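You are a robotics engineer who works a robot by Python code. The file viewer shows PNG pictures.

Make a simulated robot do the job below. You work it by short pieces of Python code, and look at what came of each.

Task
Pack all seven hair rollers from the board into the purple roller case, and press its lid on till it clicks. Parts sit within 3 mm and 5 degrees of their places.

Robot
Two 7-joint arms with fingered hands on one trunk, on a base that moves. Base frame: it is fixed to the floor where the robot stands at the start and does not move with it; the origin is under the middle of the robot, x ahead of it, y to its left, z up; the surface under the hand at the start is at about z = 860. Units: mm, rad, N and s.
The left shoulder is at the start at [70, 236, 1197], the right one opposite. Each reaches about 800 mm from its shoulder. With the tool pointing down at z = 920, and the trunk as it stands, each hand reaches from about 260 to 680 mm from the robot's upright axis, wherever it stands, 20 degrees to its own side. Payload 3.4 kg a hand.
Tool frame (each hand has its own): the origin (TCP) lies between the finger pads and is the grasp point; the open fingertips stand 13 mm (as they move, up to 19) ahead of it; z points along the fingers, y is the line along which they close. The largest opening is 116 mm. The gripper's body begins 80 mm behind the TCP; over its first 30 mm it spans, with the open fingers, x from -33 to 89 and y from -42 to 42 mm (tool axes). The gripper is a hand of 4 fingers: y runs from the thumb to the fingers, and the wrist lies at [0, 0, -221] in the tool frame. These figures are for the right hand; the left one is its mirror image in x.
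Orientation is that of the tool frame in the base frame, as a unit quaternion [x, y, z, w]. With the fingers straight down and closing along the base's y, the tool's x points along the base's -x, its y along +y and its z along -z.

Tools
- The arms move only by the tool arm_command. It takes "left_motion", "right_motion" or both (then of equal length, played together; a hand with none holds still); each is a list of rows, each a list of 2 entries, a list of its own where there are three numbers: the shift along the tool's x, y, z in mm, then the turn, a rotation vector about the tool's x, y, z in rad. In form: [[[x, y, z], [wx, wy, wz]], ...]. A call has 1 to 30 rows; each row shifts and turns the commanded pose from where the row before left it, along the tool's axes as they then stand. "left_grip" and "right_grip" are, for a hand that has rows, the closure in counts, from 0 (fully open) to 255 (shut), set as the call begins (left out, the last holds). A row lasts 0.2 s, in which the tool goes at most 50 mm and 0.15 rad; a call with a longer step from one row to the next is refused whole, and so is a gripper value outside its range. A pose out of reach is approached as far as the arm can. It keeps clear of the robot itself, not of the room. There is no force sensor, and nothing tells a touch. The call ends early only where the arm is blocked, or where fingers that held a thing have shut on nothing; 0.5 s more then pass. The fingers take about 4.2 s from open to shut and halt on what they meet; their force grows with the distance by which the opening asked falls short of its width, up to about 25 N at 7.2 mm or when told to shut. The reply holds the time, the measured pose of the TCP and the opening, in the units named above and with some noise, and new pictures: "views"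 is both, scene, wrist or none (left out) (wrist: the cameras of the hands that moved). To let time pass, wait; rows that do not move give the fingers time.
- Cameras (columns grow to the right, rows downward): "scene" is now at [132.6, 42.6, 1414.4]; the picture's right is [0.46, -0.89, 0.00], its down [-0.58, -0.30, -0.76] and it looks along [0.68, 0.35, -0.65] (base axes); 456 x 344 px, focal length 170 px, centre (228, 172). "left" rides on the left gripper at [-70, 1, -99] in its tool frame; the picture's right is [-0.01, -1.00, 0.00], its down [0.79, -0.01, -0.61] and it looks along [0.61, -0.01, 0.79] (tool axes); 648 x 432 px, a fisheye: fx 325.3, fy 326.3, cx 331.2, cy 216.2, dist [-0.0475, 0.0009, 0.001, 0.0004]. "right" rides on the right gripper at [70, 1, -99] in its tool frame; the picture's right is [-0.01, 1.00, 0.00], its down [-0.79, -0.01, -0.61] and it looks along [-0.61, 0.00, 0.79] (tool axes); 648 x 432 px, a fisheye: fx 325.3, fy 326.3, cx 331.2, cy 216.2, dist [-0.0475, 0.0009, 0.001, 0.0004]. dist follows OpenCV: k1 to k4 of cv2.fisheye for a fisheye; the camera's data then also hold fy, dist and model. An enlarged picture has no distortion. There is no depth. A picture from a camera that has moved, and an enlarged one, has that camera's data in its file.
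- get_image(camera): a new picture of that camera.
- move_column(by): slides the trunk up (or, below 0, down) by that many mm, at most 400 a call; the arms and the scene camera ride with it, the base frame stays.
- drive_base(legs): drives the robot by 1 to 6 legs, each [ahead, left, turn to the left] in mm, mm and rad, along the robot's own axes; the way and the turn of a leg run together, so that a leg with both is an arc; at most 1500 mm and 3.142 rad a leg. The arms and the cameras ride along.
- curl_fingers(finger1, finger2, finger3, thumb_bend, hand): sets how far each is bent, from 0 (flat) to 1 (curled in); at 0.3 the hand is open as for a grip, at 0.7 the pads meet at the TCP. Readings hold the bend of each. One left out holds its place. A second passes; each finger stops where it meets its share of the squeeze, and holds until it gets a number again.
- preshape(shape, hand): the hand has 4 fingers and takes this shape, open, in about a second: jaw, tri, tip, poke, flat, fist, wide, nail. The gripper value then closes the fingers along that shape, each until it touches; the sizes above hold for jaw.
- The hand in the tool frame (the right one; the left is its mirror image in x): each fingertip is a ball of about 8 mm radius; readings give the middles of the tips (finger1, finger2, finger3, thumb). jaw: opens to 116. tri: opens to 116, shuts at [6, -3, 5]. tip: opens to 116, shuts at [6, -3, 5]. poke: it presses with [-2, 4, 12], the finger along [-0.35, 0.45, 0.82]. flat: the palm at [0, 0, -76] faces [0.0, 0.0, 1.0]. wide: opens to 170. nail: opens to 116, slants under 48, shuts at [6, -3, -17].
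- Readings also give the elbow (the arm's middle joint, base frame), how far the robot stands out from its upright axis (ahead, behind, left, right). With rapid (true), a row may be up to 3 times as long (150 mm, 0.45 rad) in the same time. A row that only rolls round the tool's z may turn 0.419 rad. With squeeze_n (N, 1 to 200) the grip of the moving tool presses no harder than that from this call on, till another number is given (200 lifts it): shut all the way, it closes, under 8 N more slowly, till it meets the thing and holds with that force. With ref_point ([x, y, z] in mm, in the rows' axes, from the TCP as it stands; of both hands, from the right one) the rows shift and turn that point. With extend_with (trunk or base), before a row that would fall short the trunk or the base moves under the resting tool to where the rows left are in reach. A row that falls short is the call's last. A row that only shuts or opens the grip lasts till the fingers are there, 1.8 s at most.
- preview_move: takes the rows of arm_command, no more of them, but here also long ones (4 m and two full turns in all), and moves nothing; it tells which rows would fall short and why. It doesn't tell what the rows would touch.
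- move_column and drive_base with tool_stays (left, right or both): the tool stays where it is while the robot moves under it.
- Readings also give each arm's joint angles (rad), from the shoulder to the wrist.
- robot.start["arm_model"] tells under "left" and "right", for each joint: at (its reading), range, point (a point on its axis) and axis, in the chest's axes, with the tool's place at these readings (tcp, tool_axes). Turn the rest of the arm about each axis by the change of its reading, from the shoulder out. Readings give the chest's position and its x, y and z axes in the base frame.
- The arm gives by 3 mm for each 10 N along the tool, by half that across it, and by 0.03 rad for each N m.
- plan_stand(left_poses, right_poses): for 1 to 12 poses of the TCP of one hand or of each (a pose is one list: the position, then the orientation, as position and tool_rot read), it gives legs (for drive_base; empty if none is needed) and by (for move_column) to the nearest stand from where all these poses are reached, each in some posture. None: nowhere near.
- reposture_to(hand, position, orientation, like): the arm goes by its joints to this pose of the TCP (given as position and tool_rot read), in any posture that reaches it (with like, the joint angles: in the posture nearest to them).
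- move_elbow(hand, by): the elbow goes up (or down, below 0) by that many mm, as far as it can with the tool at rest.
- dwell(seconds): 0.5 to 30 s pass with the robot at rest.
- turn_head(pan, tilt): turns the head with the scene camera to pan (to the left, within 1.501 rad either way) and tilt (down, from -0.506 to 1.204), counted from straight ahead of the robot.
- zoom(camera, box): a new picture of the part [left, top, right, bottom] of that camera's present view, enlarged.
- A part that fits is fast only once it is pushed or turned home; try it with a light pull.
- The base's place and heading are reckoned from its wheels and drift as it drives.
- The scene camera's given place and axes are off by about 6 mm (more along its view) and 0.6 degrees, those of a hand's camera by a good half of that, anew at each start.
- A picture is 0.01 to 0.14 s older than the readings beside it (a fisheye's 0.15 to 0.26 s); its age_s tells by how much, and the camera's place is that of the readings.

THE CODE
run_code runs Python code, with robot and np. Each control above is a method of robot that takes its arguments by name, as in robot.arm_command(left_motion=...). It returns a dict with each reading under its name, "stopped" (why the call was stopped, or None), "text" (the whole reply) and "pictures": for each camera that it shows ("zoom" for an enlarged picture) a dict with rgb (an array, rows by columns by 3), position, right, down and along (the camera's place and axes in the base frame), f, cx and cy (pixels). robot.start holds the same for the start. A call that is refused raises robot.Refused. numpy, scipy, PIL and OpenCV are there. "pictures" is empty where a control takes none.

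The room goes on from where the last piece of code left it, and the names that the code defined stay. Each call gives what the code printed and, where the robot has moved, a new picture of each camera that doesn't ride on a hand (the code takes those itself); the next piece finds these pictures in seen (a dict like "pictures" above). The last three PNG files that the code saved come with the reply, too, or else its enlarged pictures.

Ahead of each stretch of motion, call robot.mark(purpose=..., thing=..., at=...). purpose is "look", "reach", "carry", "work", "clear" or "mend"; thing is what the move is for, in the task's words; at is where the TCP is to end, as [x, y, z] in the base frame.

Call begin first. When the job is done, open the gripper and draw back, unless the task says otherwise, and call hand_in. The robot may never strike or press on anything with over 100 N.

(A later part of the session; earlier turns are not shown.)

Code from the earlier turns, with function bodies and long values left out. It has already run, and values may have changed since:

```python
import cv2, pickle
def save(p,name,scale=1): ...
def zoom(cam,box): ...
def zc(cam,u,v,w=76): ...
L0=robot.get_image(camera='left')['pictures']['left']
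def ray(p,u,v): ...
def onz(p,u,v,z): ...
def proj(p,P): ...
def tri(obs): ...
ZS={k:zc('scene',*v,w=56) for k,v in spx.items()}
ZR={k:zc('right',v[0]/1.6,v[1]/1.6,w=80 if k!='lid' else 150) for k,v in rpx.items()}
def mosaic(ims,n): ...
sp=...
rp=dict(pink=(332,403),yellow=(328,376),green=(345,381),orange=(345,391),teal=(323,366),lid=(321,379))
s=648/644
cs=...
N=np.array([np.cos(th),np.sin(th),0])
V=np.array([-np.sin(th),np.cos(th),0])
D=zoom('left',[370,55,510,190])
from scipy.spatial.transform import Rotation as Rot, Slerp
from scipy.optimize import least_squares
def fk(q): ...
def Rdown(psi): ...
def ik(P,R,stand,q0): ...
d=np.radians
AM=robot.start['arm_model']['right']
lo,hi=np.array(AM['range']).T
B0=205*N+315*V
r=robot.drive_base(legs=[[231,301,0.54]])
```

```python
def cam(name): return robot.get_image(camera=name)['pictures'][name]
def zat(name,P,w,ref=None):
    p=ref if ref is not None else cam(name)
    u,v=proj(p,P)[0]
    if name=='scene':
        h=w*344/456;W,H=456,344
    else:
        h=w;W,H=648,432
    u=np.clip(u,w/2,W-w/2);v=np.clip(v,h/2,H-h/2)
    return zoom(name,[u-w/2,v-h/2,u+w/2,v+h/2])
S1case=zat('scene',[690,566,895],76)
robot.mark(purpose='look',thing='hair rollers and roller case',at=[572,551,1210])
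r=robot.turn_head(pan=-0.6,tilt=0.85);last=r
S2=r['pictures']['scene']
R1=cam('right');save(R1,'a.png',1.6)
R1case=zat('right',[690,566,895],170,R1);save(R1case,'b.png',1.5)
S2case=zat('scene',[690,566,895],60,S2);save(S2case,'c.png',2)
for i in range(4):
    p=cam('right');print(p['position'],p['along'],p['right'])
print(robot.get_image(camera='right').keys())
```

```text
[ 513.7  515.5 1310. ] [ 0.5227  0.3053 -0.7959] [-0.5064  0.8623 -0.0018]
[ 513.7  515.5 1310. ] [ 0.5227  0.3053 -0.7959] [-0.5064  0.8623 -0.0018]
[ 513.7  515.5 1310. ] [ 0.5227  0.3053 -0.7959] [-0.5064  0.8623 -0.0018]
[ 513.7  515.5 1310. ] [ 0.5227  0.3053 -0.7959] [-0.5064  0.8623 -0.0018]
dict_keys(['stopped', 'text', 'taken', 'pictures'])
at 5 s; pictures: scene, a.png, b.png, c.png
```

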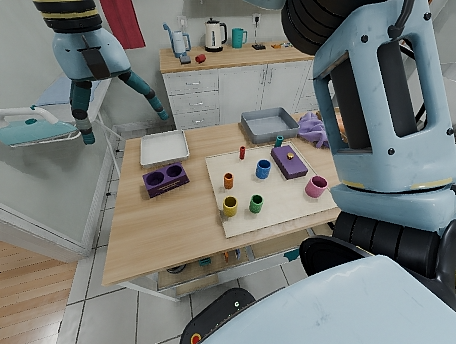

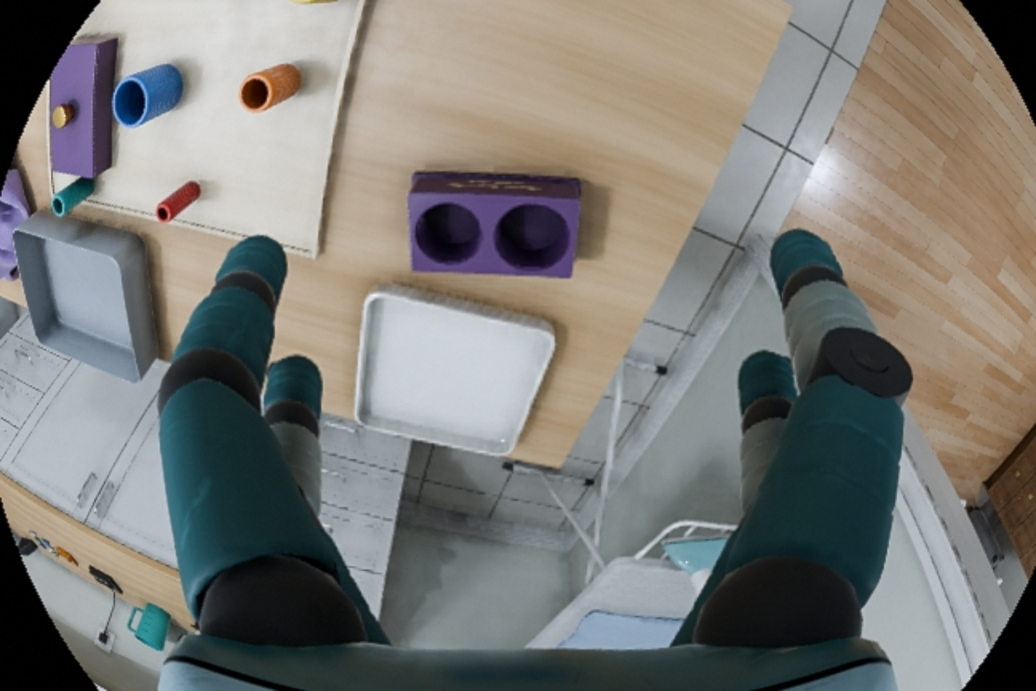

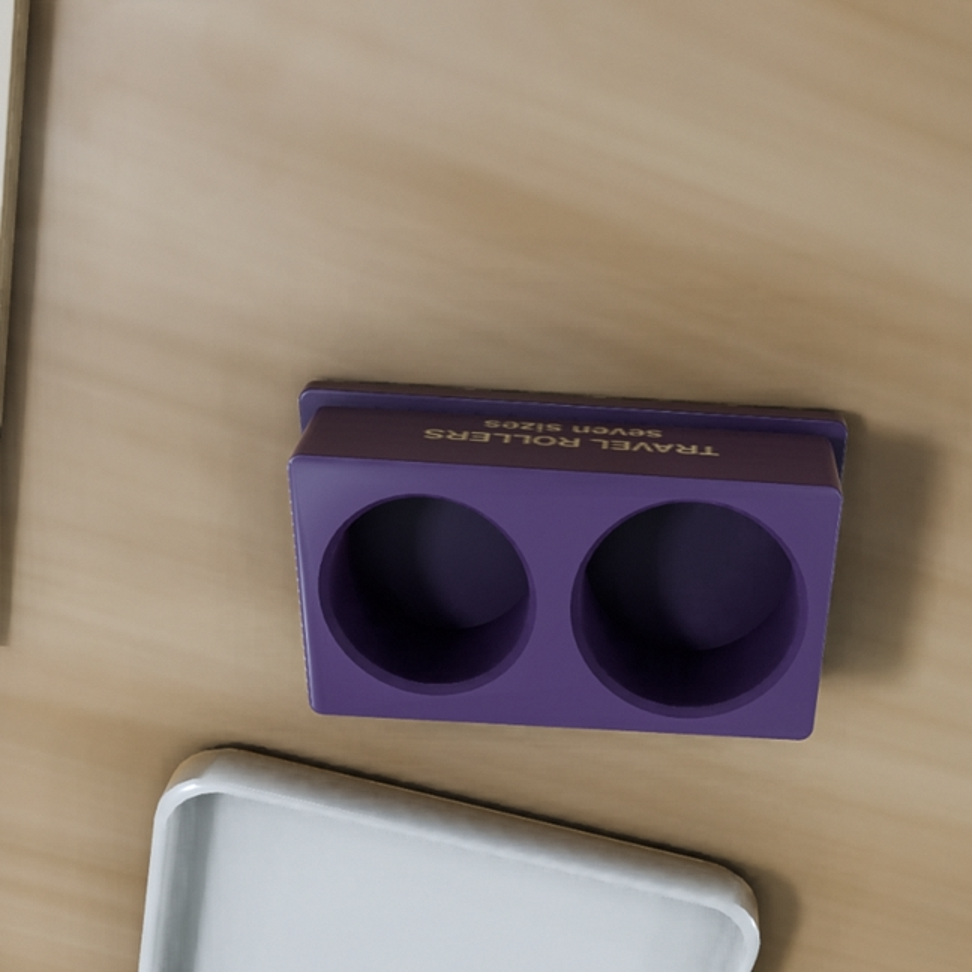

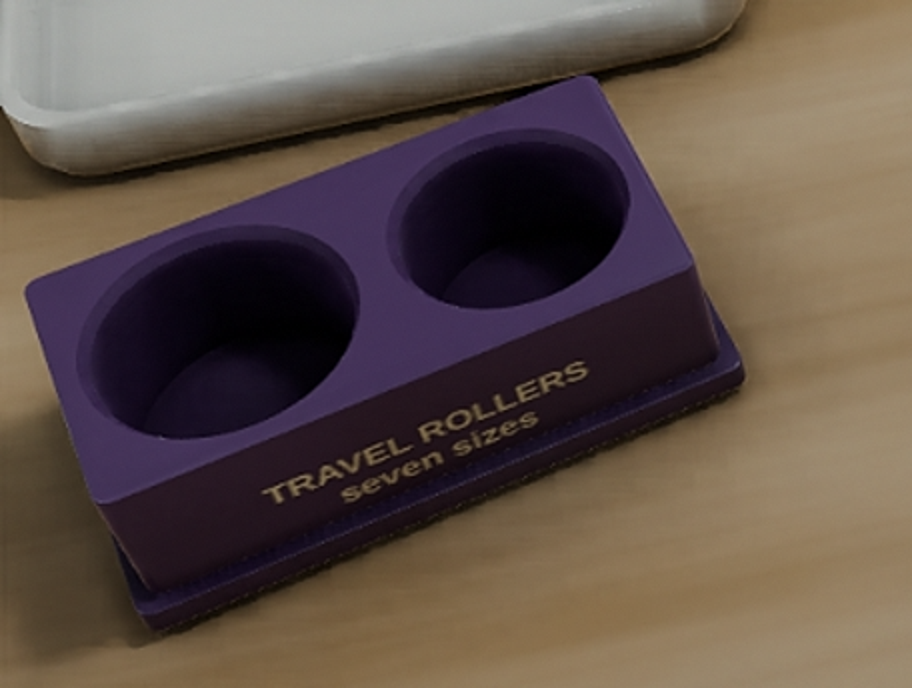

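```python
from scipy.ndimage import map_coordinates, gaussian_filter, gaussian_filter1d
def lum(p,mode='max'):
    a=p['rgb'].astype(float)
    return gaussian_filter(a.max(2) if mode=='max' else a.mean(2),0.7)
def samp(img,uv): return map_coordinates(img,[uv[:,1]-0.5,uv[:,0]-0.5],order=1,mode='constant',cval=np.nan)
def circ(c,r,n=90,a0=0,a1=2*np.pi):
    a=np.linspace(a0,a1,n,endpoint=False);return np.array(c,float)+r*np.c_[np.cos(a),np.sin(a),0*a]
def fitc(p,c,r,win=(6,3,1.5,1.0),sign=1,img=None,fixr=False,ang=None,thr=0.25):
    img=lum(p,'mean') if img is None else img
    c=np.array(c,float);A=np.linspace(0,2*np.pi,90,endpoint=False) if ang is None else np.array(ang)
    for w in win:
        pts=[];gs=[]
        for a in A:
            rr=np.linspace(max(r-w,0.5),r+w,61);e=np.array([np.cos(a),np.sin(a),0])
            v=samp(img,proj(p,c+rr[:,None]*e))
            if np.isnan(v).any(): continue
            g=sign*np.gradient(gaussian_filter1d(v,2));i=g.argmax()
            if 1<i<59: pts.append(c+rr[i]*e);gs.append(g[i])
        pts=np.array(pts);gs=np.array(gs);pts=pts[gs>thr*np.median(gs)]
        f=lambda x:np.hypot(pts[:,0]-x[0],pts[:,1]-x[1])-(r if fixr else x[2])
        x=least_squares(f,[c[0],c[1],r],loss='cauchy',f_scale=max(0.15,w/8)).x
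        res=f(x);c[:2]=x[:2]
        if not fixr:r=x[2]
    ok=abs(res)<0.5
    return c,r,proj(p,pts[ok]),res[ok].std()
def draw(p,curves,scale=1,col=(0,255,0)):
    a=cv2.resize(p['rgb'].astype(np.uint8),None,fx=scale,fy=scale,interpolation=cv2.INTER_CUBIC).copy()
    for C in curves:
        for u,v in proj(p,C)*scale:
            if abs(u)<1e4 and abs(v)<1e4: cv2.circle(a,(int(u),int(v)),1,col,-1)
    return a
s2px=dict(pink=(319,182),blue=(264,164),yellow=(230,201),green=(257,199),orange=(228.5,176),red=(242.5,148),teal=(280,137),lid=(290,154))
RI=dict(pink=26,blue=22.5,yellow=19,green=16,orange=12.5,teal=9.5,red=6)
ZS2={k:zc('scene',v[0],v[1]+4,w=44 if k!='lid' else 60) for k,v in s2px.items()}
P0={k:onz(S2,*v,928) for k,v in s2px.items()}
ims=[];OBS=[]
for k in RI:
    c,r_,uv,sd=fitc(ZS2[k],P0[k],RI[k],win=(4,3,2,1.5));print(k,c.round(1),round(r_,2),len(uv),round(sd,2));P0[k]=c
    OBS.append(('S2',k,ZS2[k],uv));ims.append(draw(ZS2[k],[circ(c,r_,24)]))
save(mosaic(ims+[ZS2['lid']],3),'a.png')
ZR1={k:zat('right',P0[k],70,R1) for k in ['blue','orange','red','teal','yellow']}
save(mosaic([draw(ZR1[k],[circ(P0[k],RI[k],24)]) for k in ZR1],3),'b.png',0.75)
```

```text
pink [621.6  27.2 928. ] 25.82 90 0.17
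blue [718.3 204.3 928. ] 22.92 90 0.17
yellow [558.4 347.1 928. ] 19.71 90 0.13
green [562.4 259.  928. ] 16.6 90 0.1
orange [666.1 345.8 928. ] 13.6 90 0.1
teal [876.8  99.7 928. ] 10.51 90 0.16
red [818.8 276.2 928. ] 7.43 90 0.12
at 5 s; pictures: a.png, b.png
```

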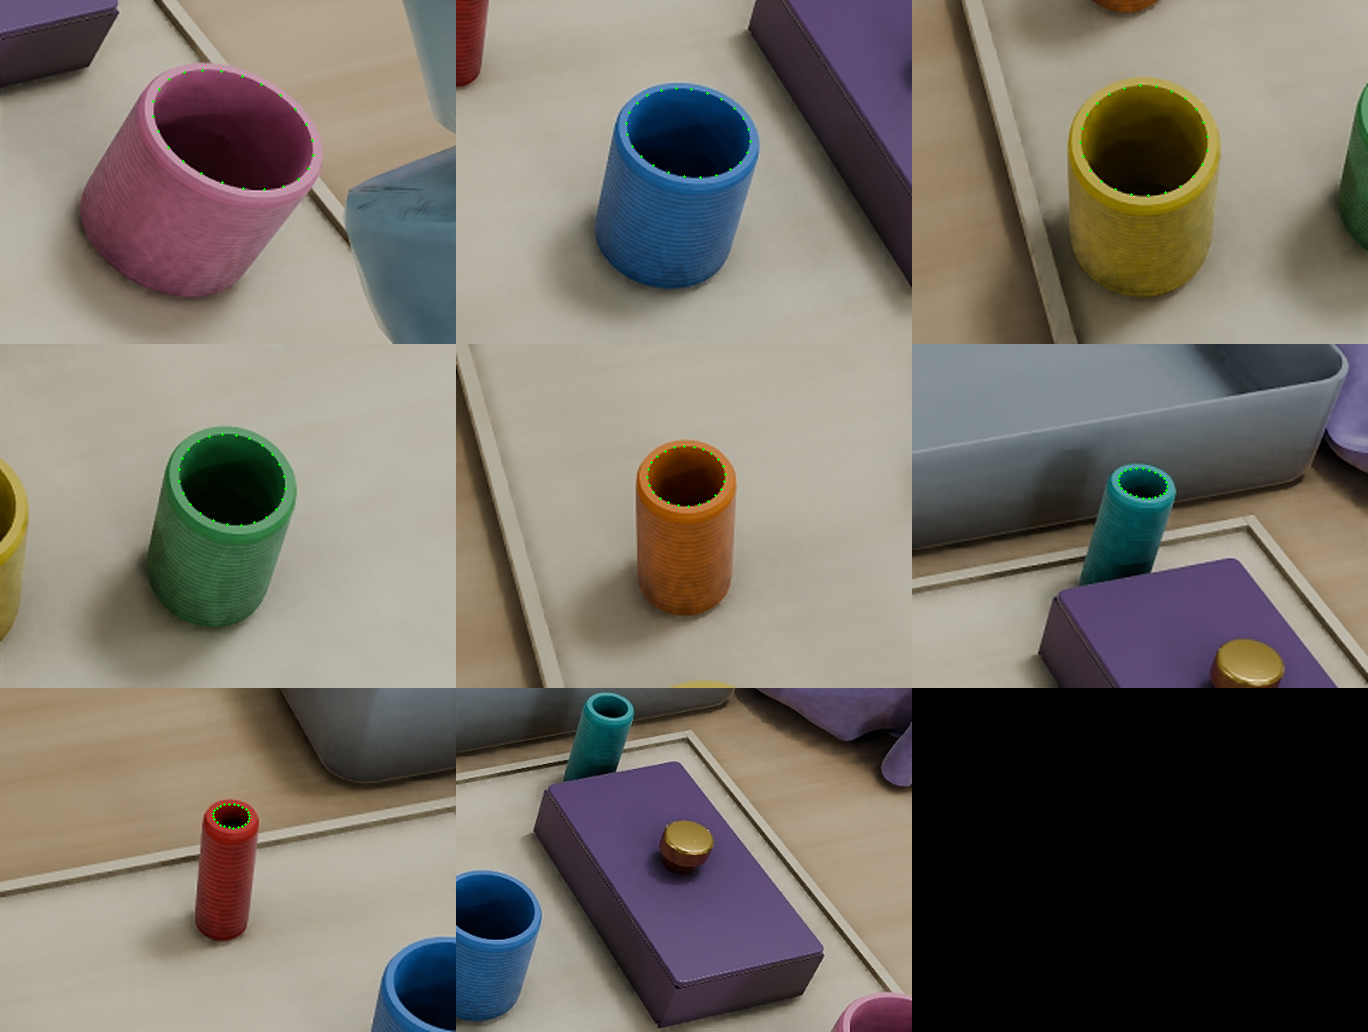

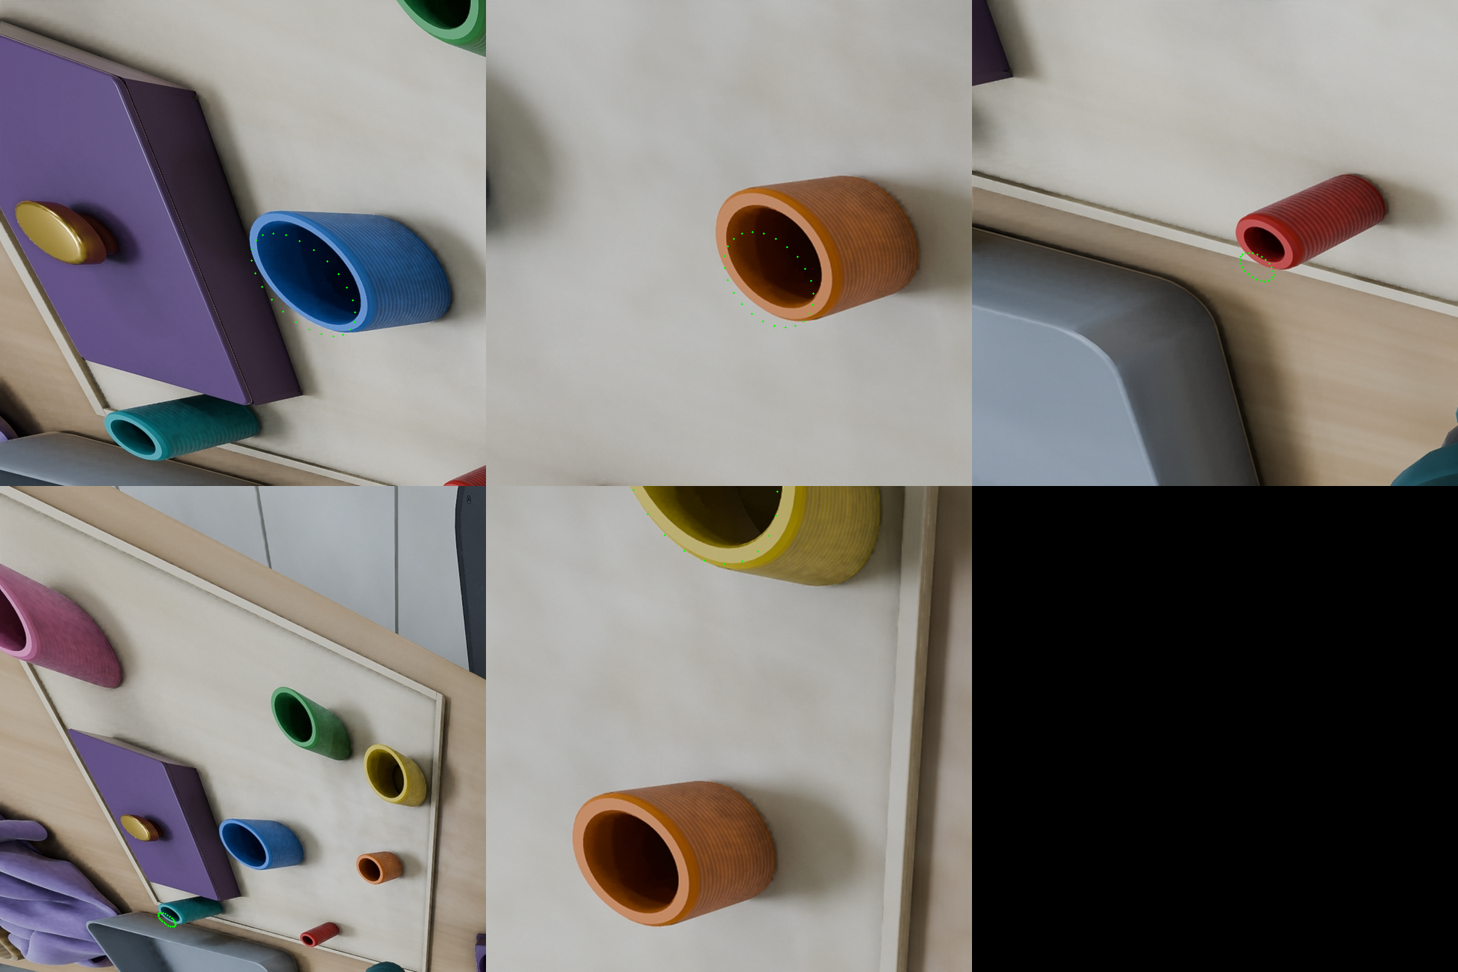

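```python
VIEW={};PO=[];RAD={}
def addv(vid,camname,epoch,p): VIEW[vid]=dict(cam=camname,ep=epoch,o=np.array(p['position'],float),R=np.c_[p['right'],p['down'],p['along']])
def addo(vid,name,p,uv,sig=0.0006):
    o,dd=ray(p,*uv);R=np.c_[p['right'],p['down'],p['along']]
    global PO
    PO=[x for x in PO if not(x[0]==vid and x[1]==name)]
    PO.append((vid,name,np.linalg.solve(R,dd),sig))
def addc(vid,name,p,uv,r,z=928,win=(4,3,2,1.5),**kw):
    c0=onz(p,*uv,z) if len(uv)==2 else np.array(uv,float)
    c,rr,pts,sd=fitc(p,c0,r,win=win,**kw);addo(vid,name,p,proj(p,c)[0],0.0004)
    RAD[(vid,name)]=rr/(p['position'][2]-c[2]);print(vid,name,c.round(1),round(rr,2),len(pts),round(sd,2));return c,rr
addv('S0','scene',0,ZS['pink']);addv('R0','right',0,ZR['pink']);addv('S2','scene',1,ZS2['pink']);addv('R1','right',1,R1case)
for k in RI:
    addc('S0',k,ZS[k],sp[k],RI[k]);addc('S2',k,ZS2[k],P0[k],RI[k])
    if k in rp: addc('R0',k,ZR[k],(rp[k][0]*s,rp[k][1]*s),RI[k])
for k,pk,uv in [('blue','blue',(309,271)),('orange','orange',(774-486,254)),('red','red',(1265-972,243)),('teal','blue',(134,435)),('green','teal',(293,716-486)),('yellow','teal',(385,772-486))]:
    addc('R1',k,ZR1[pk],(uv[0]/.75,uv[1]/.75),RI[k])
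ims=[]
for vid,p,b,sm in [('S0',ZS['case'],cs['big'][0],cs['small'][0]),('R0',ZR['case'],np.array(cs['big'][1])*s,np.array(cs['small'][1])*s),('S2',S2case,(109,166),(254,109)),('R1',R1case,(689/1.5,609/1.5),(427/1.5,594/1.5))]:
    c1,r1=addc(vid,'big',p,b,34.5,z=912,win=(1.8,1.5,1.2,1));c2,r2=addc(vid,'small',p,sm,31.5,z=912,win=(1.8,1.5,1.2,1))
    ims.append(draw(p,[circ(c1,r1,30),circ(c2,r2,30)]))
save(mosaic(ims,2),'a.png')
ZG={k:'roll' for k in RI};ZG.update(big='case',small='case')
PT={k:P0[k].copy() for k in RI};PT.update(big=c1,small=c2)
def BA(verbose=True):
    global CAL,VP
    vids=list(VIEW);names=sorted({x[1] for x in PO})
    def unpack(x):
        cal={'scene':x[0:6],'right':x[6:12]};od=x[12:15];vv=x[15:15+6*len(vids)].reshape(-1,6);pp=x[15+6*len(vids):].reshape(-1,3)
        vp={}
        for i,v in enumerate(vids):
            W=VIEW[v];c=cal[W['cam']]
            o=W['o']+W['R']@c[:3];R=W['R']@Rot.from_rotvec(c[3:]/1000).as_matrix()
            dR=Rot.from_rotvec(vv[i,3:]/1000).as_matrix()
            piv=o+R[:,2]*121 if W['cam']=='right' else o
            o=piv+dR@(o-piv)+vv[i,:3];R=dR@R
            if W['ep']==0:
                Rz=Rot.from_euler('z',od[2]/1000).as_matrix();o=Rz@o+[od[0],od[1],0];R=Rz@R
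            vp[v]=(o,R)
        return cal,od,vv,dict(zip(names,pp)),vp
    def f(x):
        cal,od,vv,pp,vp=unpack(x);res=[]
        for v,n,dd,sg in PO:
            o,R=vp[v];q=R.T@(pp[n]-o);res+=list((q/np.linalg.norm(q)-dd/np.linalg.norm(dd))/sg)
        res+=list(cal['scene']/[4,4,7,7,7,7])+list(cal['right']/[2.5,2.5,3.5,4,4,4])+list(od/[8,8,12])
        res+=list((vv/[.5,.5,.5,2,2,2]).ravel())
        for g in set(ZG.values()):
            zz=np.array([pp[n][2] for n in names if ZG.get(n)==g])
            if len(zz):res+=list((zz-zz.mean())/0.15)
        res+=[(pp[n][2]-PT[n][2])/200 for n in names]
        return np.array(res)
    x0=np.r_[np.zeros(15+6*len(vids)),np.concatenate([PT[n] for n in names])]
    r=least_squares(f,x0,loss='soft_l1',f_scale=2.5);cal,od,vv,pp,VP=unpack(r.x);CAL=cal
    sd=np.sqrt(np.diag(np.linalg.inv(r.jac.T@r.jac)));ps=sd[15+6*len(vids):].reshape(-1,3)
    PT.update(pp)
    if verbose:
        print('cost',round(r.cost,1),'scene',cal['scene'].round(1),'right',cal['right'].round(1),'+-',sd[6:12].round(1),'odo',od.round(1))
        for v,x in list(zip(vids,vv))[-5:]:print(' ',v,x.round(1))
        for n,s_ in zip(names,ps):print(' ',n,pp[n].round(1),s_.round(1))
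    e=np.linalg.norm(r.fun[:3*len(PO)].reshape(-1,3),axis=1)
    print('outliers',[(PO[i][0],PO[i][1],round(e[i],1)) for i in np.where(e>3)[0]])
BA()
```

```text
S0 pink [618.9  25.8 928. ] 25.82 90 0.17
S2 pink [621.6  27.2 928. ] 25.81 90 0.17
R0 pink [610.2  28.4 928. ] 25.26 90 0.08
S0 blue [720.  203.1 928. ] 22.96 88 0.21
S2 blue [718.3 204.3 928. ] 22.92 90 0.17
S0 yellow [563.3 348.7 928. ] 19.86 90 0.17
S2 yellow [558.4 347.1 928. ] 19.71 90 0.13
R0 yellow [551.2 342.6 928. ] 19.17 90 0.06
S0 green [565.2 259.5 928. ] 16.7 88 0.13
S2 green [562.4 259.  928. ] 16.6 90 0.1
R0 green [554.5 256.5 928. ] 16.21 90 0.04
S0 orange [671.4 346.4 928. ] 13.62 90 0.16
S2 orange [666.1 345.8 928. ] 13.6 90 0.1
R0 orange [655.4 340.2 928. ] 13.17 90 0.07
S0 teal [875.   97.2 928. ] 10.45 89 0.17
S2 teal [876.8  99.7 928. ] 10.51 90 0.16
R0 teal [856.1  99.  928. ] 10.18 90 0.05
S0 red [822.2 274.9 928. ] 7.36 90 0.18
S2 red [818.8 276.2 928. ] 7.43 90 0.12
R1 blue [710.5 207.4 928. ] 22.33 90 0.07
R1 orange [659.  346.1 928. ] 13.23 90 0.06
R1 red [806.6 278.6 928. ] 7.18 90 0.05
R1 teal [864.1 105.9 928. ] 10.2 90 0.11
R1 green [558.7 260.3 928. ] 16.19 90 0.14
R1 yellow [554.5 347.2 928. ] 19.15 90 0.15
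S0 big [694.9 619.6 912. ] 33.84 63 0.26
S0 small [726.1 553.  912. ] 30.5 64 0.24
R0 big [672.1 600.1 912. ] 34.77 36 0.27
R0 small [706.  535.7 912. ] 29.16 78 0.2
S2 big [684.3 617.9 912. ] 33.4 82 0.21
S2 small [717.2 553.  912. ] 30.32 83 0.21
R1 big [676.2 612.9 912. ] 32.32 81 0.07
R1 small [708.3 549.8 912. ] 29.36 86 0.08
cost 22.5 scene [ -3.1  -2.3   8.  -13.    2.3  -5.4] right [ 0.2 -0.1 -0.6 -2.5  0.2  2. ] +- [1.5 2.2 3.2 2.1 2.3 2.7] odo [ 5.4 -2.1 12.6]
  S0 [-0.   0.  -0.  -0.7  0.2  1.7]
  R0 [ 0.1 -0.1 -0.  -0.2 -0.7 -1.1]
  S2 [ 0.1 -0.   0.  -0.1  0.3 -1.5]
  R1 [-0.1  0.   0.   0.4  0.3  0.7]
  big [677.7 614.8 908.9] [4.1 2.8 5.2]
  blue [709.7 208.9 928.7] [4.2 2.6 4.9]
  green [558.3 261.9 928.7] [3.  2.  4.9]
  orange [658.6 347.2 928.7] [3.8 1.9 4.9]
  pink [616.5  34.1 928.7] [3.6 3.6 4.9]
  red [805.9 279.7 928.7] [5.  2.5 4.9]
  small [710.5 550.9 908.7] [4.3 2.4 5.2]
  teal [862.7 107.7 928.7] [5.6 3.5 4.9]
  yellow [554.1 348.4 928.7] [2.9 1.7 4.9]
outliers [('R0', 'big', np.float64(5.5))]
at 5 s; pictures: a.png
```

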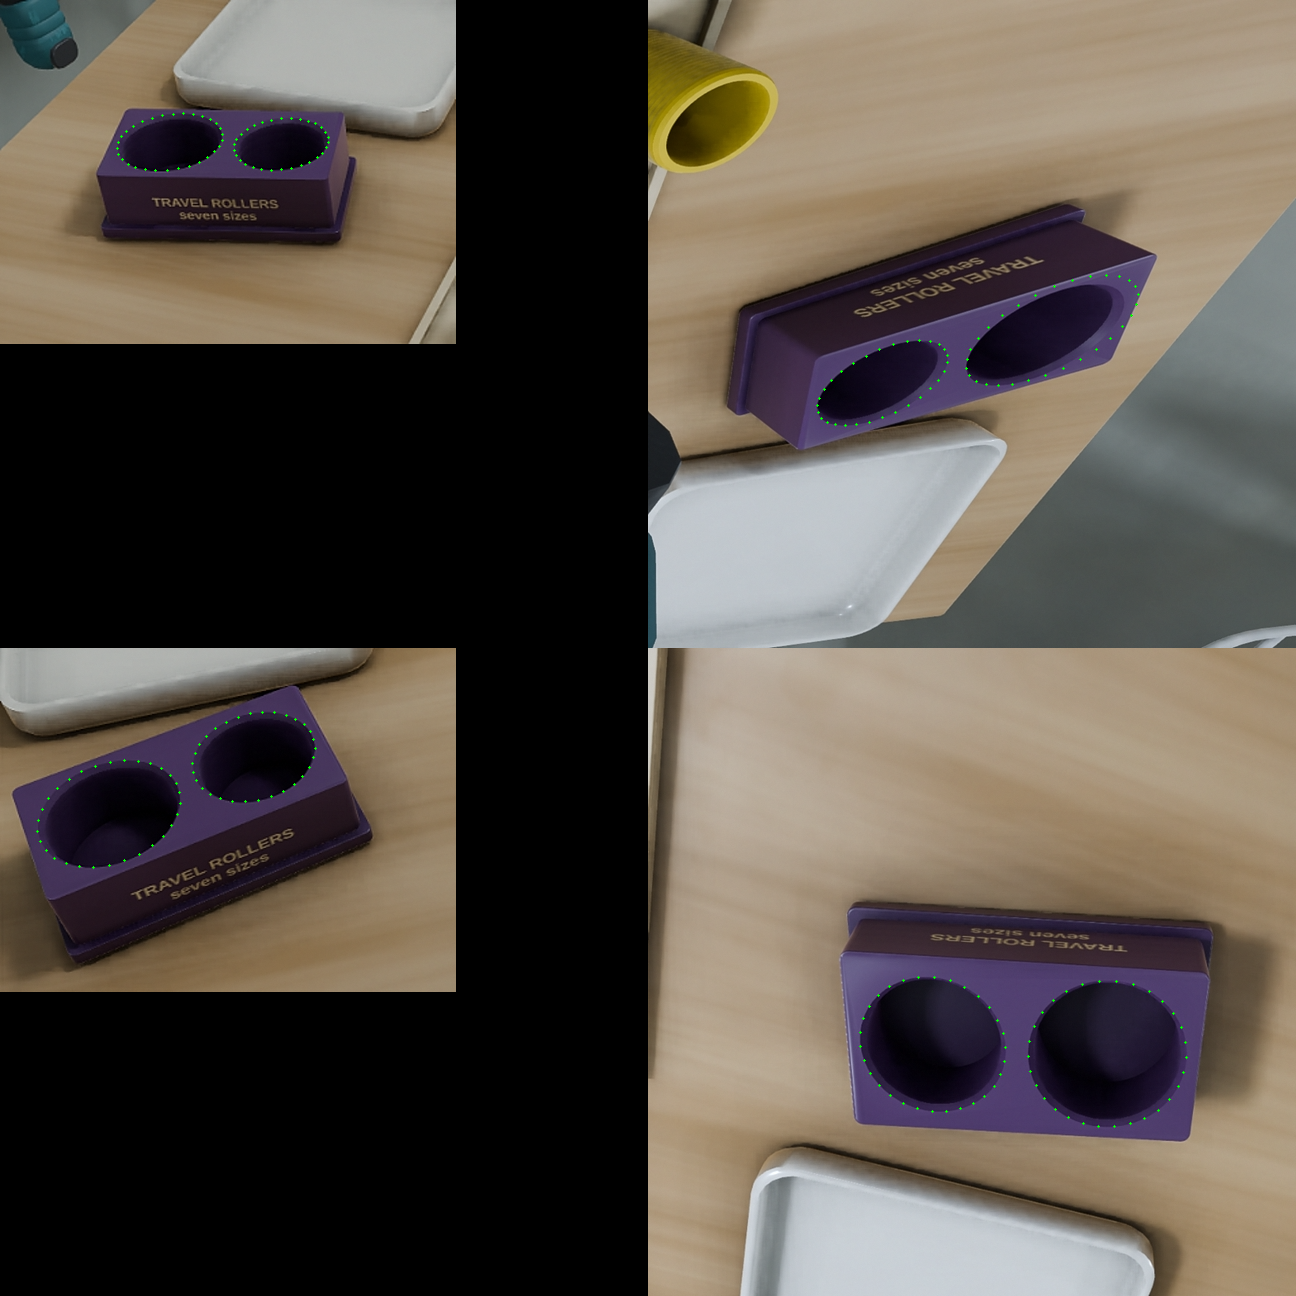

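```python
PO=[x for x in PO if not(x[0]=='R0' and x[1]=='big')];BA(False)
def cor(p,vid=None,camname='right'):
    q=dict(p)
    if vid is not None:o,R=VP[vid]
    else:
        R0_=np.c_[p['right'],p['down'],p['along']];c=CAL[camname]
        o=p['position']+R0_@c[:3];R=R0_@Rot.from_rotvec(c[3:]/1000).as_matrix()
    q.update(position=o,right=R[:,0],down=R[:,1],along=R[:,2]);return q
def sat(p):
    a=gaussian_filter(p['rgb'].astype(float),(0.7,0.7,0));return 255*(a.max(2)-a.min(2))/(a.max(2)+10)
ims=[]
for vid,k,p in [('R0','pink',ZR['pink']),('R0','green',ZR['green']),('R0','yellow',ZR['yellow']),('R1','orange',ZR1['orange']),('R1','red',ZR1['red']),('R1','blue',ZR1['blue'])]:
    p=cor(p,vid);c,ri,_,_=fitc(p,PT[k],RI[k],win=(2,1));RI[k]=ri
    dv=p['position']-c;a0=np.arctan2(dv[1],dv[0]);e=np.array([-np.sin(a0),np.cos(a0),0]);im=gaussian_filter(p['rgb'].min(2).astype(float),0.7);ro=[]
    for sg in (1,-1):
        rr=np.linspace(ri+1,ri+8,141);v=np.mean([samp(sat(p),proj(p,c+[0,0,-h]+sg*rr[:,None]*e)) for h in (20,24,28,32,36)],0);ro.append(rr[np.gradient(v).argmin()])
    ro_=np.mean(ro);hh=np.linspace(45,80,141);e2=np.array([np.cos(a0),np.sin(a0),0])
    v=samp(sat(p),proj(p,c+ro_*e2-hh[:,None]*[0,0,1]));h=hh[np.gradient(v).argmin()]
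    print(k,round(ri,2),np.round(ro,2),h)
    ims.append(draw(p,[circ(c-[0,0,h],ro_,40),circ(c-[0,0,1.5],ro_,40)]))
save(mosaic(ims,3),'a.png',0.75)
p=cor(R1case,'R1');pb=dict(p);pb['rgb']=(255*(p['rgb']/255.)**0.55)
b=PT['big']
save(draw(pb,[circ(b-[0,0,43],30.5,60),circ(b-[0,0,3],30.5,60),circ(PT['small']-[0,0,43],27.5,60)],3)[700:1550,500:1750],'b.png')
print(PT)
```

```text
outliers []
pink 25.19 [29.54 29.54] 57.5
green 16.2 [20.2  19.95] 58.5
yellow 19.15 [23.25 23.3 ] 58.75
orange 13.16 [17.31 17.26] 58.0
red 7.13 [11.13 11.13] 58.5
blue 22.17 [26.37 26.22] 58.75
{'pink': array([615.70270559,  35.68883777, 929.95770842]), 'blue': array([708.11577116, 209.88885715, 929.96418019]), 'yellow': array([553.28921099, 348.80072001, 929.94128508]), 'green': array([557.42424164, 262.59362617, 929.98422831]), 'orange': array([657.25789469, 347.6626883 , 929.96970133]), 'teal': array([860.25924935, 109.23931201, 929.97271157]), 'red': array([803.82306202, 280.43125856, 929.975499  ]), 'big': array([676.81806888, 614.1779635 , 909.82594776]), 'small': array([708.96508537, 550.5187788 , 909.81481267])}
at 5 s; pictures: a.png, b.png
```

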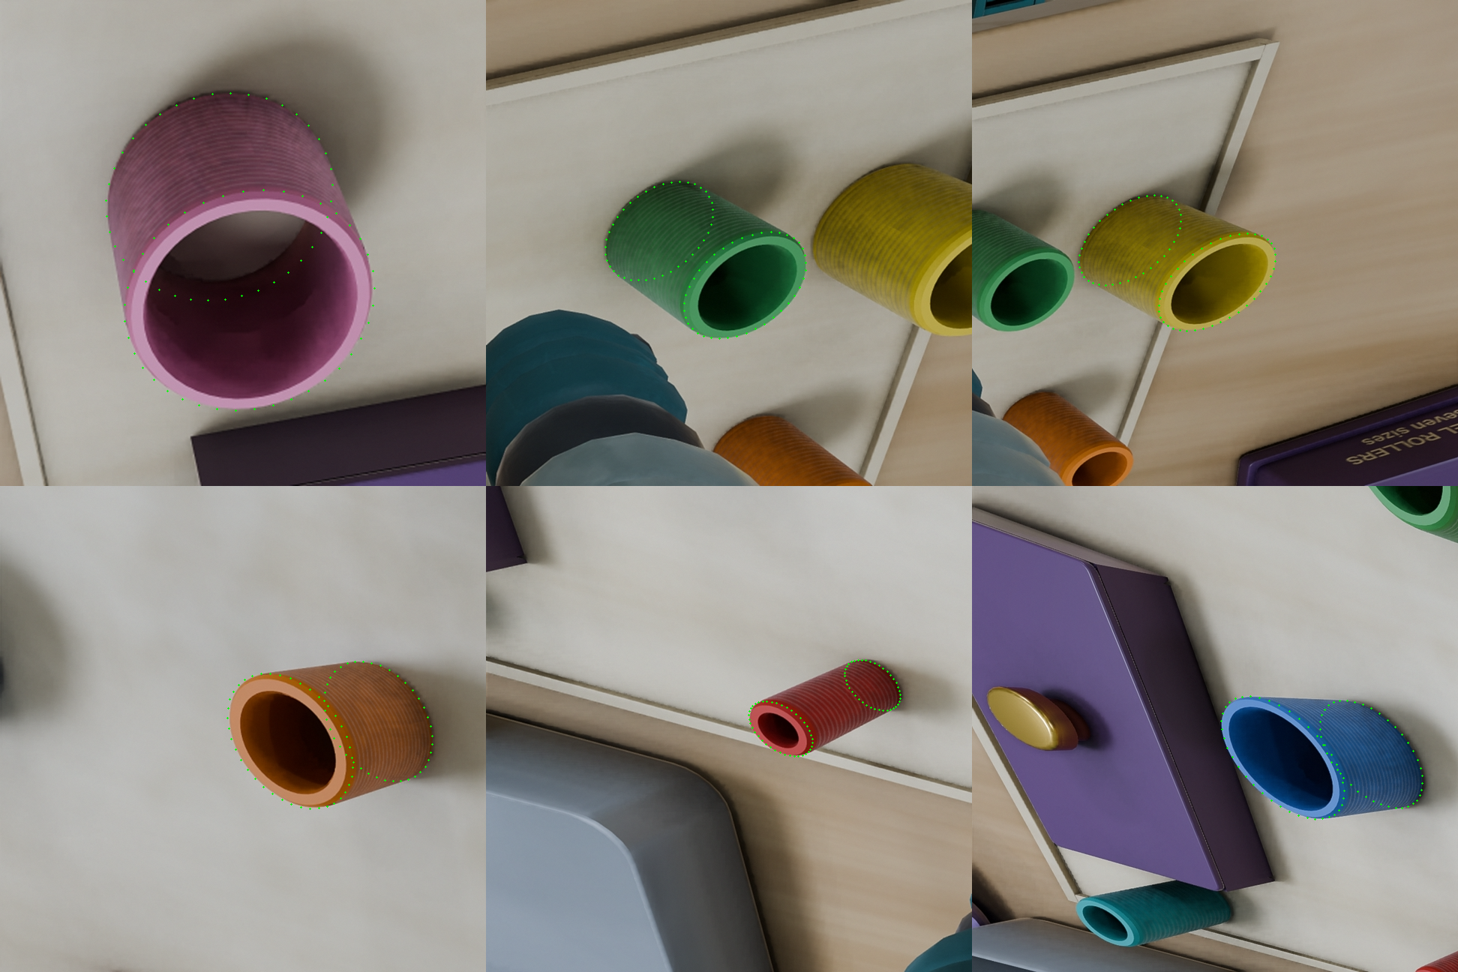

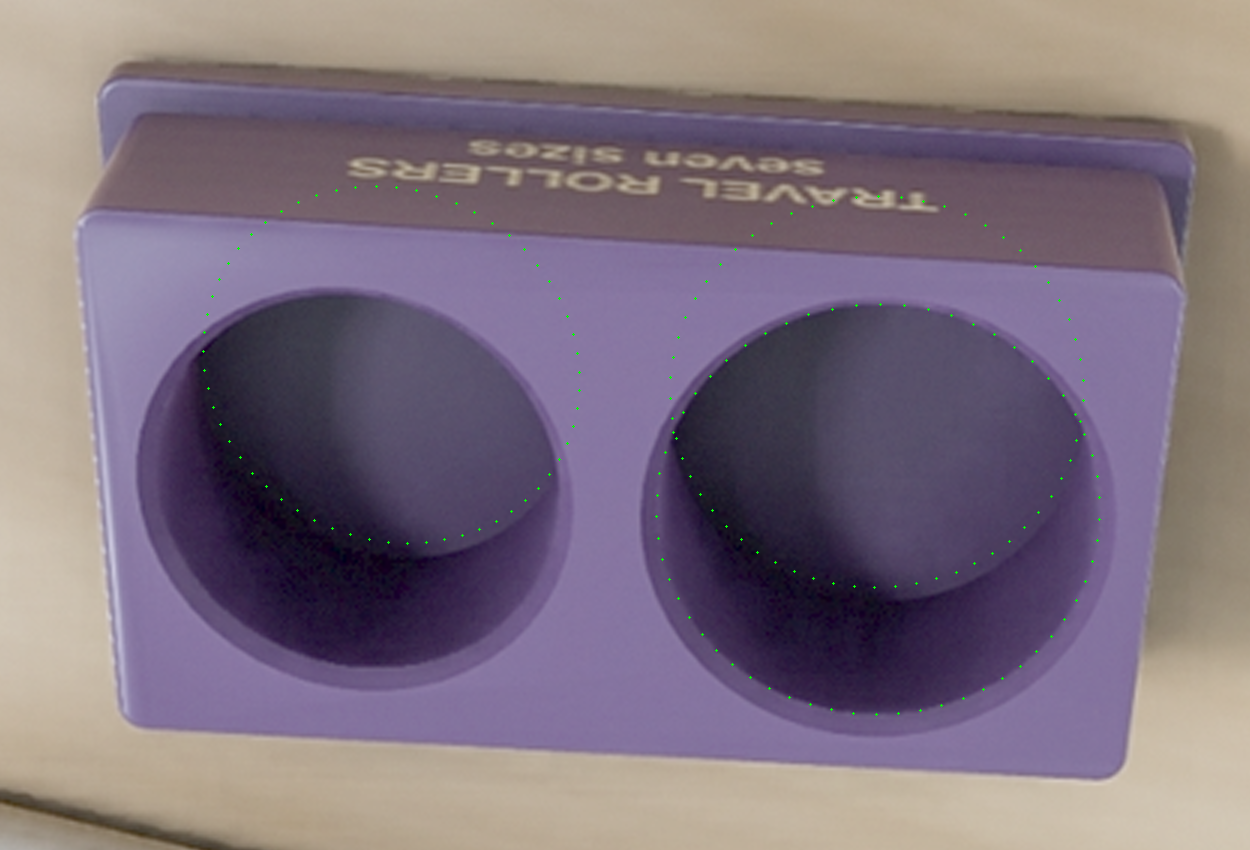

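```python
RO=dict(pink=29,blue=26,yellow=23,green=20,orange=17,teal=14,red=11);RI={k:v-4 for k,v in RO.items()}
def pose(r): return np.array(r['right_position'],float),Rot.from_quat(r['right_tool_rot']).as_matrix()
CP,CR=pose(last)
def Rg(g): return Rdown(d(g+180))
def cnt(gap): return int(np.clip(round(255*(1-gap/116)),0,255))
def plan(P,R=None,via=(),step=42,rstep=0.13,nmin=1,rfrac=1.0):
    R=CR if R is None else R
    W=np.array([CP]+[np.array(v,float) for v in via]+[np.array(P,float)])
    for _ in range(4):
        if len(W)<3:break
        Q=[W[0]]
        for i in range(len(W)-1):
            if i>0:Q.append(.75*W[i]+.25*W[i+1])
            if i<len(W)-2:Q.append(.25*W[i]+.75*W[i+1])
        W=np.array(Q+[W[-1]])
    S=np.r_[0,np.cumsum(np.linalg.norm(np.diff(W,axis=0),axis=1))+1e-9];rv=Rot.from_matrix(CR.T@R).as_rotvec()
    for n in range(nmin,31):
        t=(np.arange(n)+.5)/n;v=np.minimum(1,np.minimum(t/.2,(1-t)/.3));sv=np.cumsum(v)/v.sum()
        ds=np.diff(np.r_[0,sv]).max()
        if ds*S[-1]<=step and ds*np.linalg.norm(rv)/rfrac<=rstep:break
    rows=[];p0,r0=CP,CR
    for a in sv:
        p=np.array([np.interp(a*S[-1],S,W[:,j]) for j in range(3)]);r=CR@Rot.from_rotvec(rv*min(1,a/rfrac)).as_matrix()
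        rows.append([(r0.T@(p-p0)).tolist(),Rot.from_matrix(r0.T@r).as_rotvec().tolist()]);p0,r0=p,r
    return rows,p0,r0
ZERO=[[0,0,0],[0,0,0]]
def rep(r):
    global last
    last=r;p,R=pose(r)
    print('t',r['clock'],'stop',r['stopped'],'pos',p,'err',(p-CP).round(1),'rot err',(1000*Rot.from_matrix(R@CR.T).as_rotvec()).round(0),'gap',r['right_finger_gap'],'\n  tips',r['right_fingertips'],'\n  q',r['right_joint angles'],'elbow',r['right_elbow'],'chest',r['chest position'])
def go(P,R=None,via=(),grip=None,sq=None,hold=0,**kw):
    global CP,CR
    rows,p,r_=plan(P,R,via,**kw);a=dict(right_motion=rows+[ZERO]*hold)
    if grip is not None:a['right_grip']=grip
    if sq is not None:a['squeeze_n']=sq
    r=robot.arm_command(**a);CP,CR=p,r_;rep(r);return r
def grip(g,sq=None,n=1):
    a=dict(right_motion=[ZERO]*n,right_grip=g)
    if sq is not None:a['squeeze_n']=sq
    r=robot.arm_command(**a);rep(r);return r
def prev(P,R=None,via=(),**kw):
    t=robot.preview_move(right_motion=plan(P,R,via,**kw)[0]);print(t['text']);return t
T=np.r_[PT['pink'][:2],985]
t=prev(T,Rg(60),via=[[612,60,1080]]);print(t)
```

```text
every row is in reach
right fingertips at the last pose, as now bent (base frame): [[549.0, 50.0, 980.0], [568.0, 83.0, 980.0], [682.0, 17.0, 980.0], [663.0, -16.0, 980.0]]
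{'stopped': None, 'text': 'every row is in reach\nright fingertips at the last pose, as now bent (base frame): [[549.0, 50.0, 980.0], [568.0, 83.0, 980.0], [682.0, 17.0, 980.0], [663.0, -16.0, 980.0]]', 'every row is in reach': '', 'right fingertips at the last pose, as now bent (base frame)': [[549.0, 50.0, 980.0], [568.0, 83.0, 980.0], [682.0, 17.0, 980.0], [663.0, -16.0, 980.0]], 'pictures': {}}
at 5 s; pictures: scene
```

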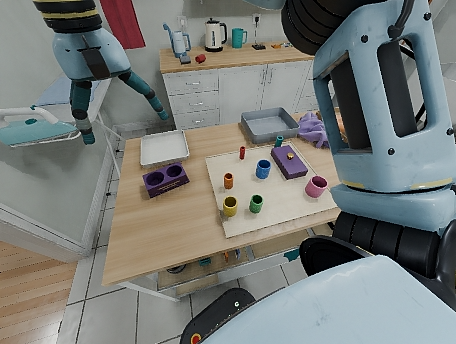

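```python
robot.mark(purpose='reach',thing='pink hair roller',at=[616,36,925])
T=np.r_[PT['pink'][:2],975]
go(T,Rg(60),via=[[612,60,1080]],grip=cnt(74))
H1=cam('right');save(H1,'a.png',1.6)
```

```text
t 9.9 stop None pos [615.   34.7 974.4] err [-0.7 -1.  -0.6] rot err [2. 1. 0.] gap 73.4 
  tips [[19.4, 45.0, 5.1], [-19.0, 45.2, 5.6], [-18.8, -44.8, 5.1], [18.9, -45.1, 5.2]] 
  q [1.52, 2.182, -1.543, 2.157, -1.552, 1.543, 1.04] elbow [337.5, -94.2, 1204.5] chest [146.5, 349.8, 1197.0]
at 10 s; pictures: scene, a.png
```

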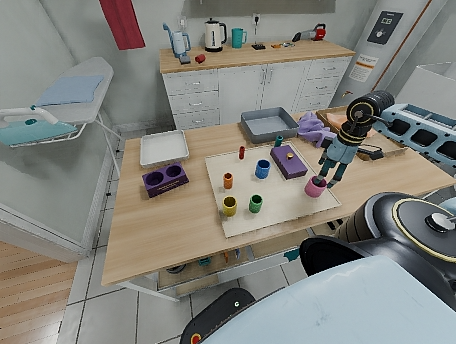

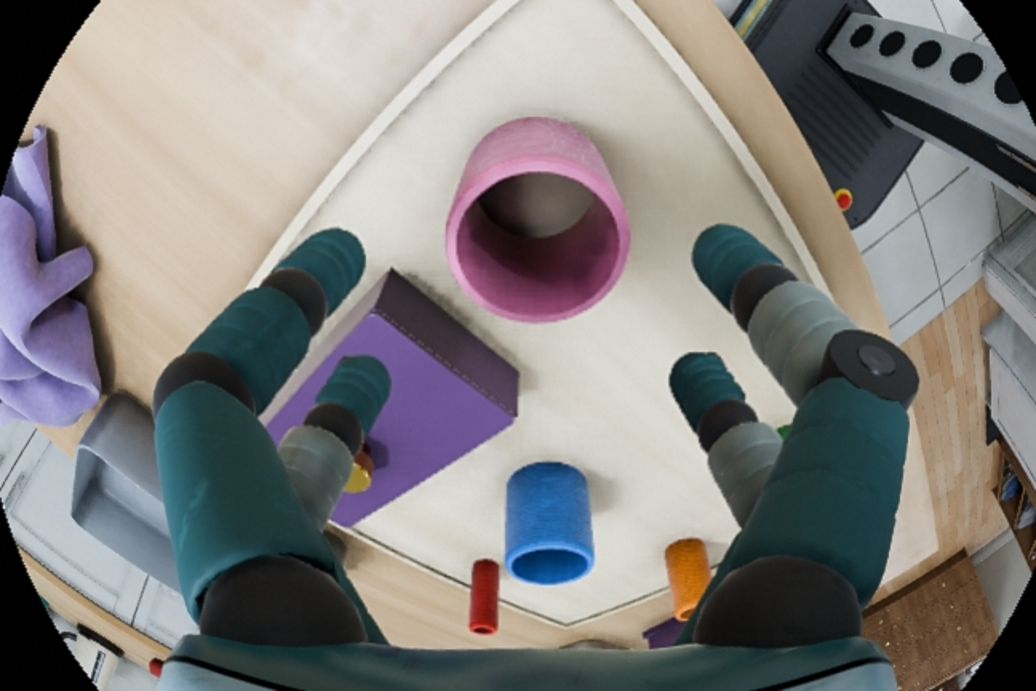

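```python
ZZ={}
def look(vid,names,camname='right',show=True,win=(3,2,1.5,1),img=None):
    ref=cam(camname);addv(vid,camname,1,ref);ims=[];out={}
    for k in names:
        r0=RR[k];uv=proj(ref,circ(PT[k],r0+8));w=max(np.ptp(uv[:,0]),np.ptp(uv[:,1]))*1.3+14
        p=zat(camname,PT[k],max(w,50),cor(ref,camname=camname));pc=cor(p,camname=camname);ZZ[(vid,k)]=p
        c,rr,pts,sd=fitc(pc,PT[k],r0,win=win);addo(vid,k,p,proj(pc,c)[0],0.0005)
        o=pc['position'];cs_=o+(c-o)*r0/rr
        print(vid,k,c.round(1),'r',round(rr,2),len(pts),round(sd,2),'by size',cs_.round(1));out[k]=(c,rr,cs_)
        ims.append(draw(pc,[circ(c,rr,30)]))
    if show:save(mosaic(ims,min(3,len(ims))),'a.png',0.75 if len(ims)>2 else 1)
    return out
RR=dict(RI);RR.update(big=32.5,small=29.5)
look('H1',['pink','blue','red','orange']);BA()
print({k:round(v*(VP[k[0]][0][2]-PT[k[1]][2]),2) for k,v in RAD.items() if k[0][0]=='R'})
```

```text
H1 pink [615.   39.9 930. ] r 25.59 89 0.11 by size [614.2  38.4 933.3]
H1 blue [709.6 210.1 930. ] r 23.42 37 0.27 by size [701.8 195.9 938.8]
H1 red [807.3 281.9 930. ] r 5.92 48 0.26 by size [848.4 337.7 903.6]
H1 orange [659.2 347.2 930. ] r 13.74 36 0.26 by size [654.9 327.  937.8]
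cost 34.6 scene [ -3.8  -1.2   7.4 -11.6   2.5  -4.9] right [ 0.3 -1.6 -3.2 -4.1  3.1  1.6] +- [1.  1.7 2.4 1.7 1.8 1.9] odo [ 6.2  2.6 10.3]
  S0 [ 0.   0.  -0.1 -1.7  0.1  2.3]
  R0 [ 0.  -0.  -0.5 -2.2  0.5 -1.8]
  S2 [ 0.   0.   0.1  0.7 -0.1 -2.3]
  R1 [-0.1  0.1  0.3  0.2 -1.4 -2.5]
  H1 [-0.  -0.1  0.2  2.   3.2  7.2]
  big [675.6 614.1 912.3] [1.3 1.1 2.9]
  blue [706.5 210.4 932.1] [1.  0.9 2.8]
  green [555.6 263.7 932.5] [1.  1.  2.8]
  orange [655.3 348.2 932.5] [1.1 0.9 2.8]
  pink [612.9  37.7 932.6] [1.  1.  2.8]
  red [802.  280.8 932.6] [1.1 0.9 2.8]
  small [707.7 550.5 912.3] [1.3 1.  2.9]
  teal [857.8 110.2 932.5] [1.1 1.  2.8]
  yellow [551.7 349.5 932.5] [1.1 1.  2.8]
outliers []
{('R0', 'pink'): np.float64(25.03), ('R0', 'yellow'): np.float64(19.0), ('R0', 'green'): np.float64(16.07), ('R0', 'orange'): np.float64(13.05), ('R0', 'teal'): np.float64(10.09), ('R1', 'blue'): np.float64(22.2), ('R1', 'orange'): np.float64(13.14), ('R1', 'red'): np.float64(7.13), ('R1', 'teal'): np.float64(10.12), ('R1', 'green'): np.float64(16.08), ('R1', 'yellow'): np.float64(19.02), ('R0', 'big'): np.float64(34.85), ('R0', 'small'): np.float64(29.22), ('R1', 'big'): np.float64(32.44), ('R1', 'small'): np.float64(29.47)}
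at 10 s; pictures: a.png
```

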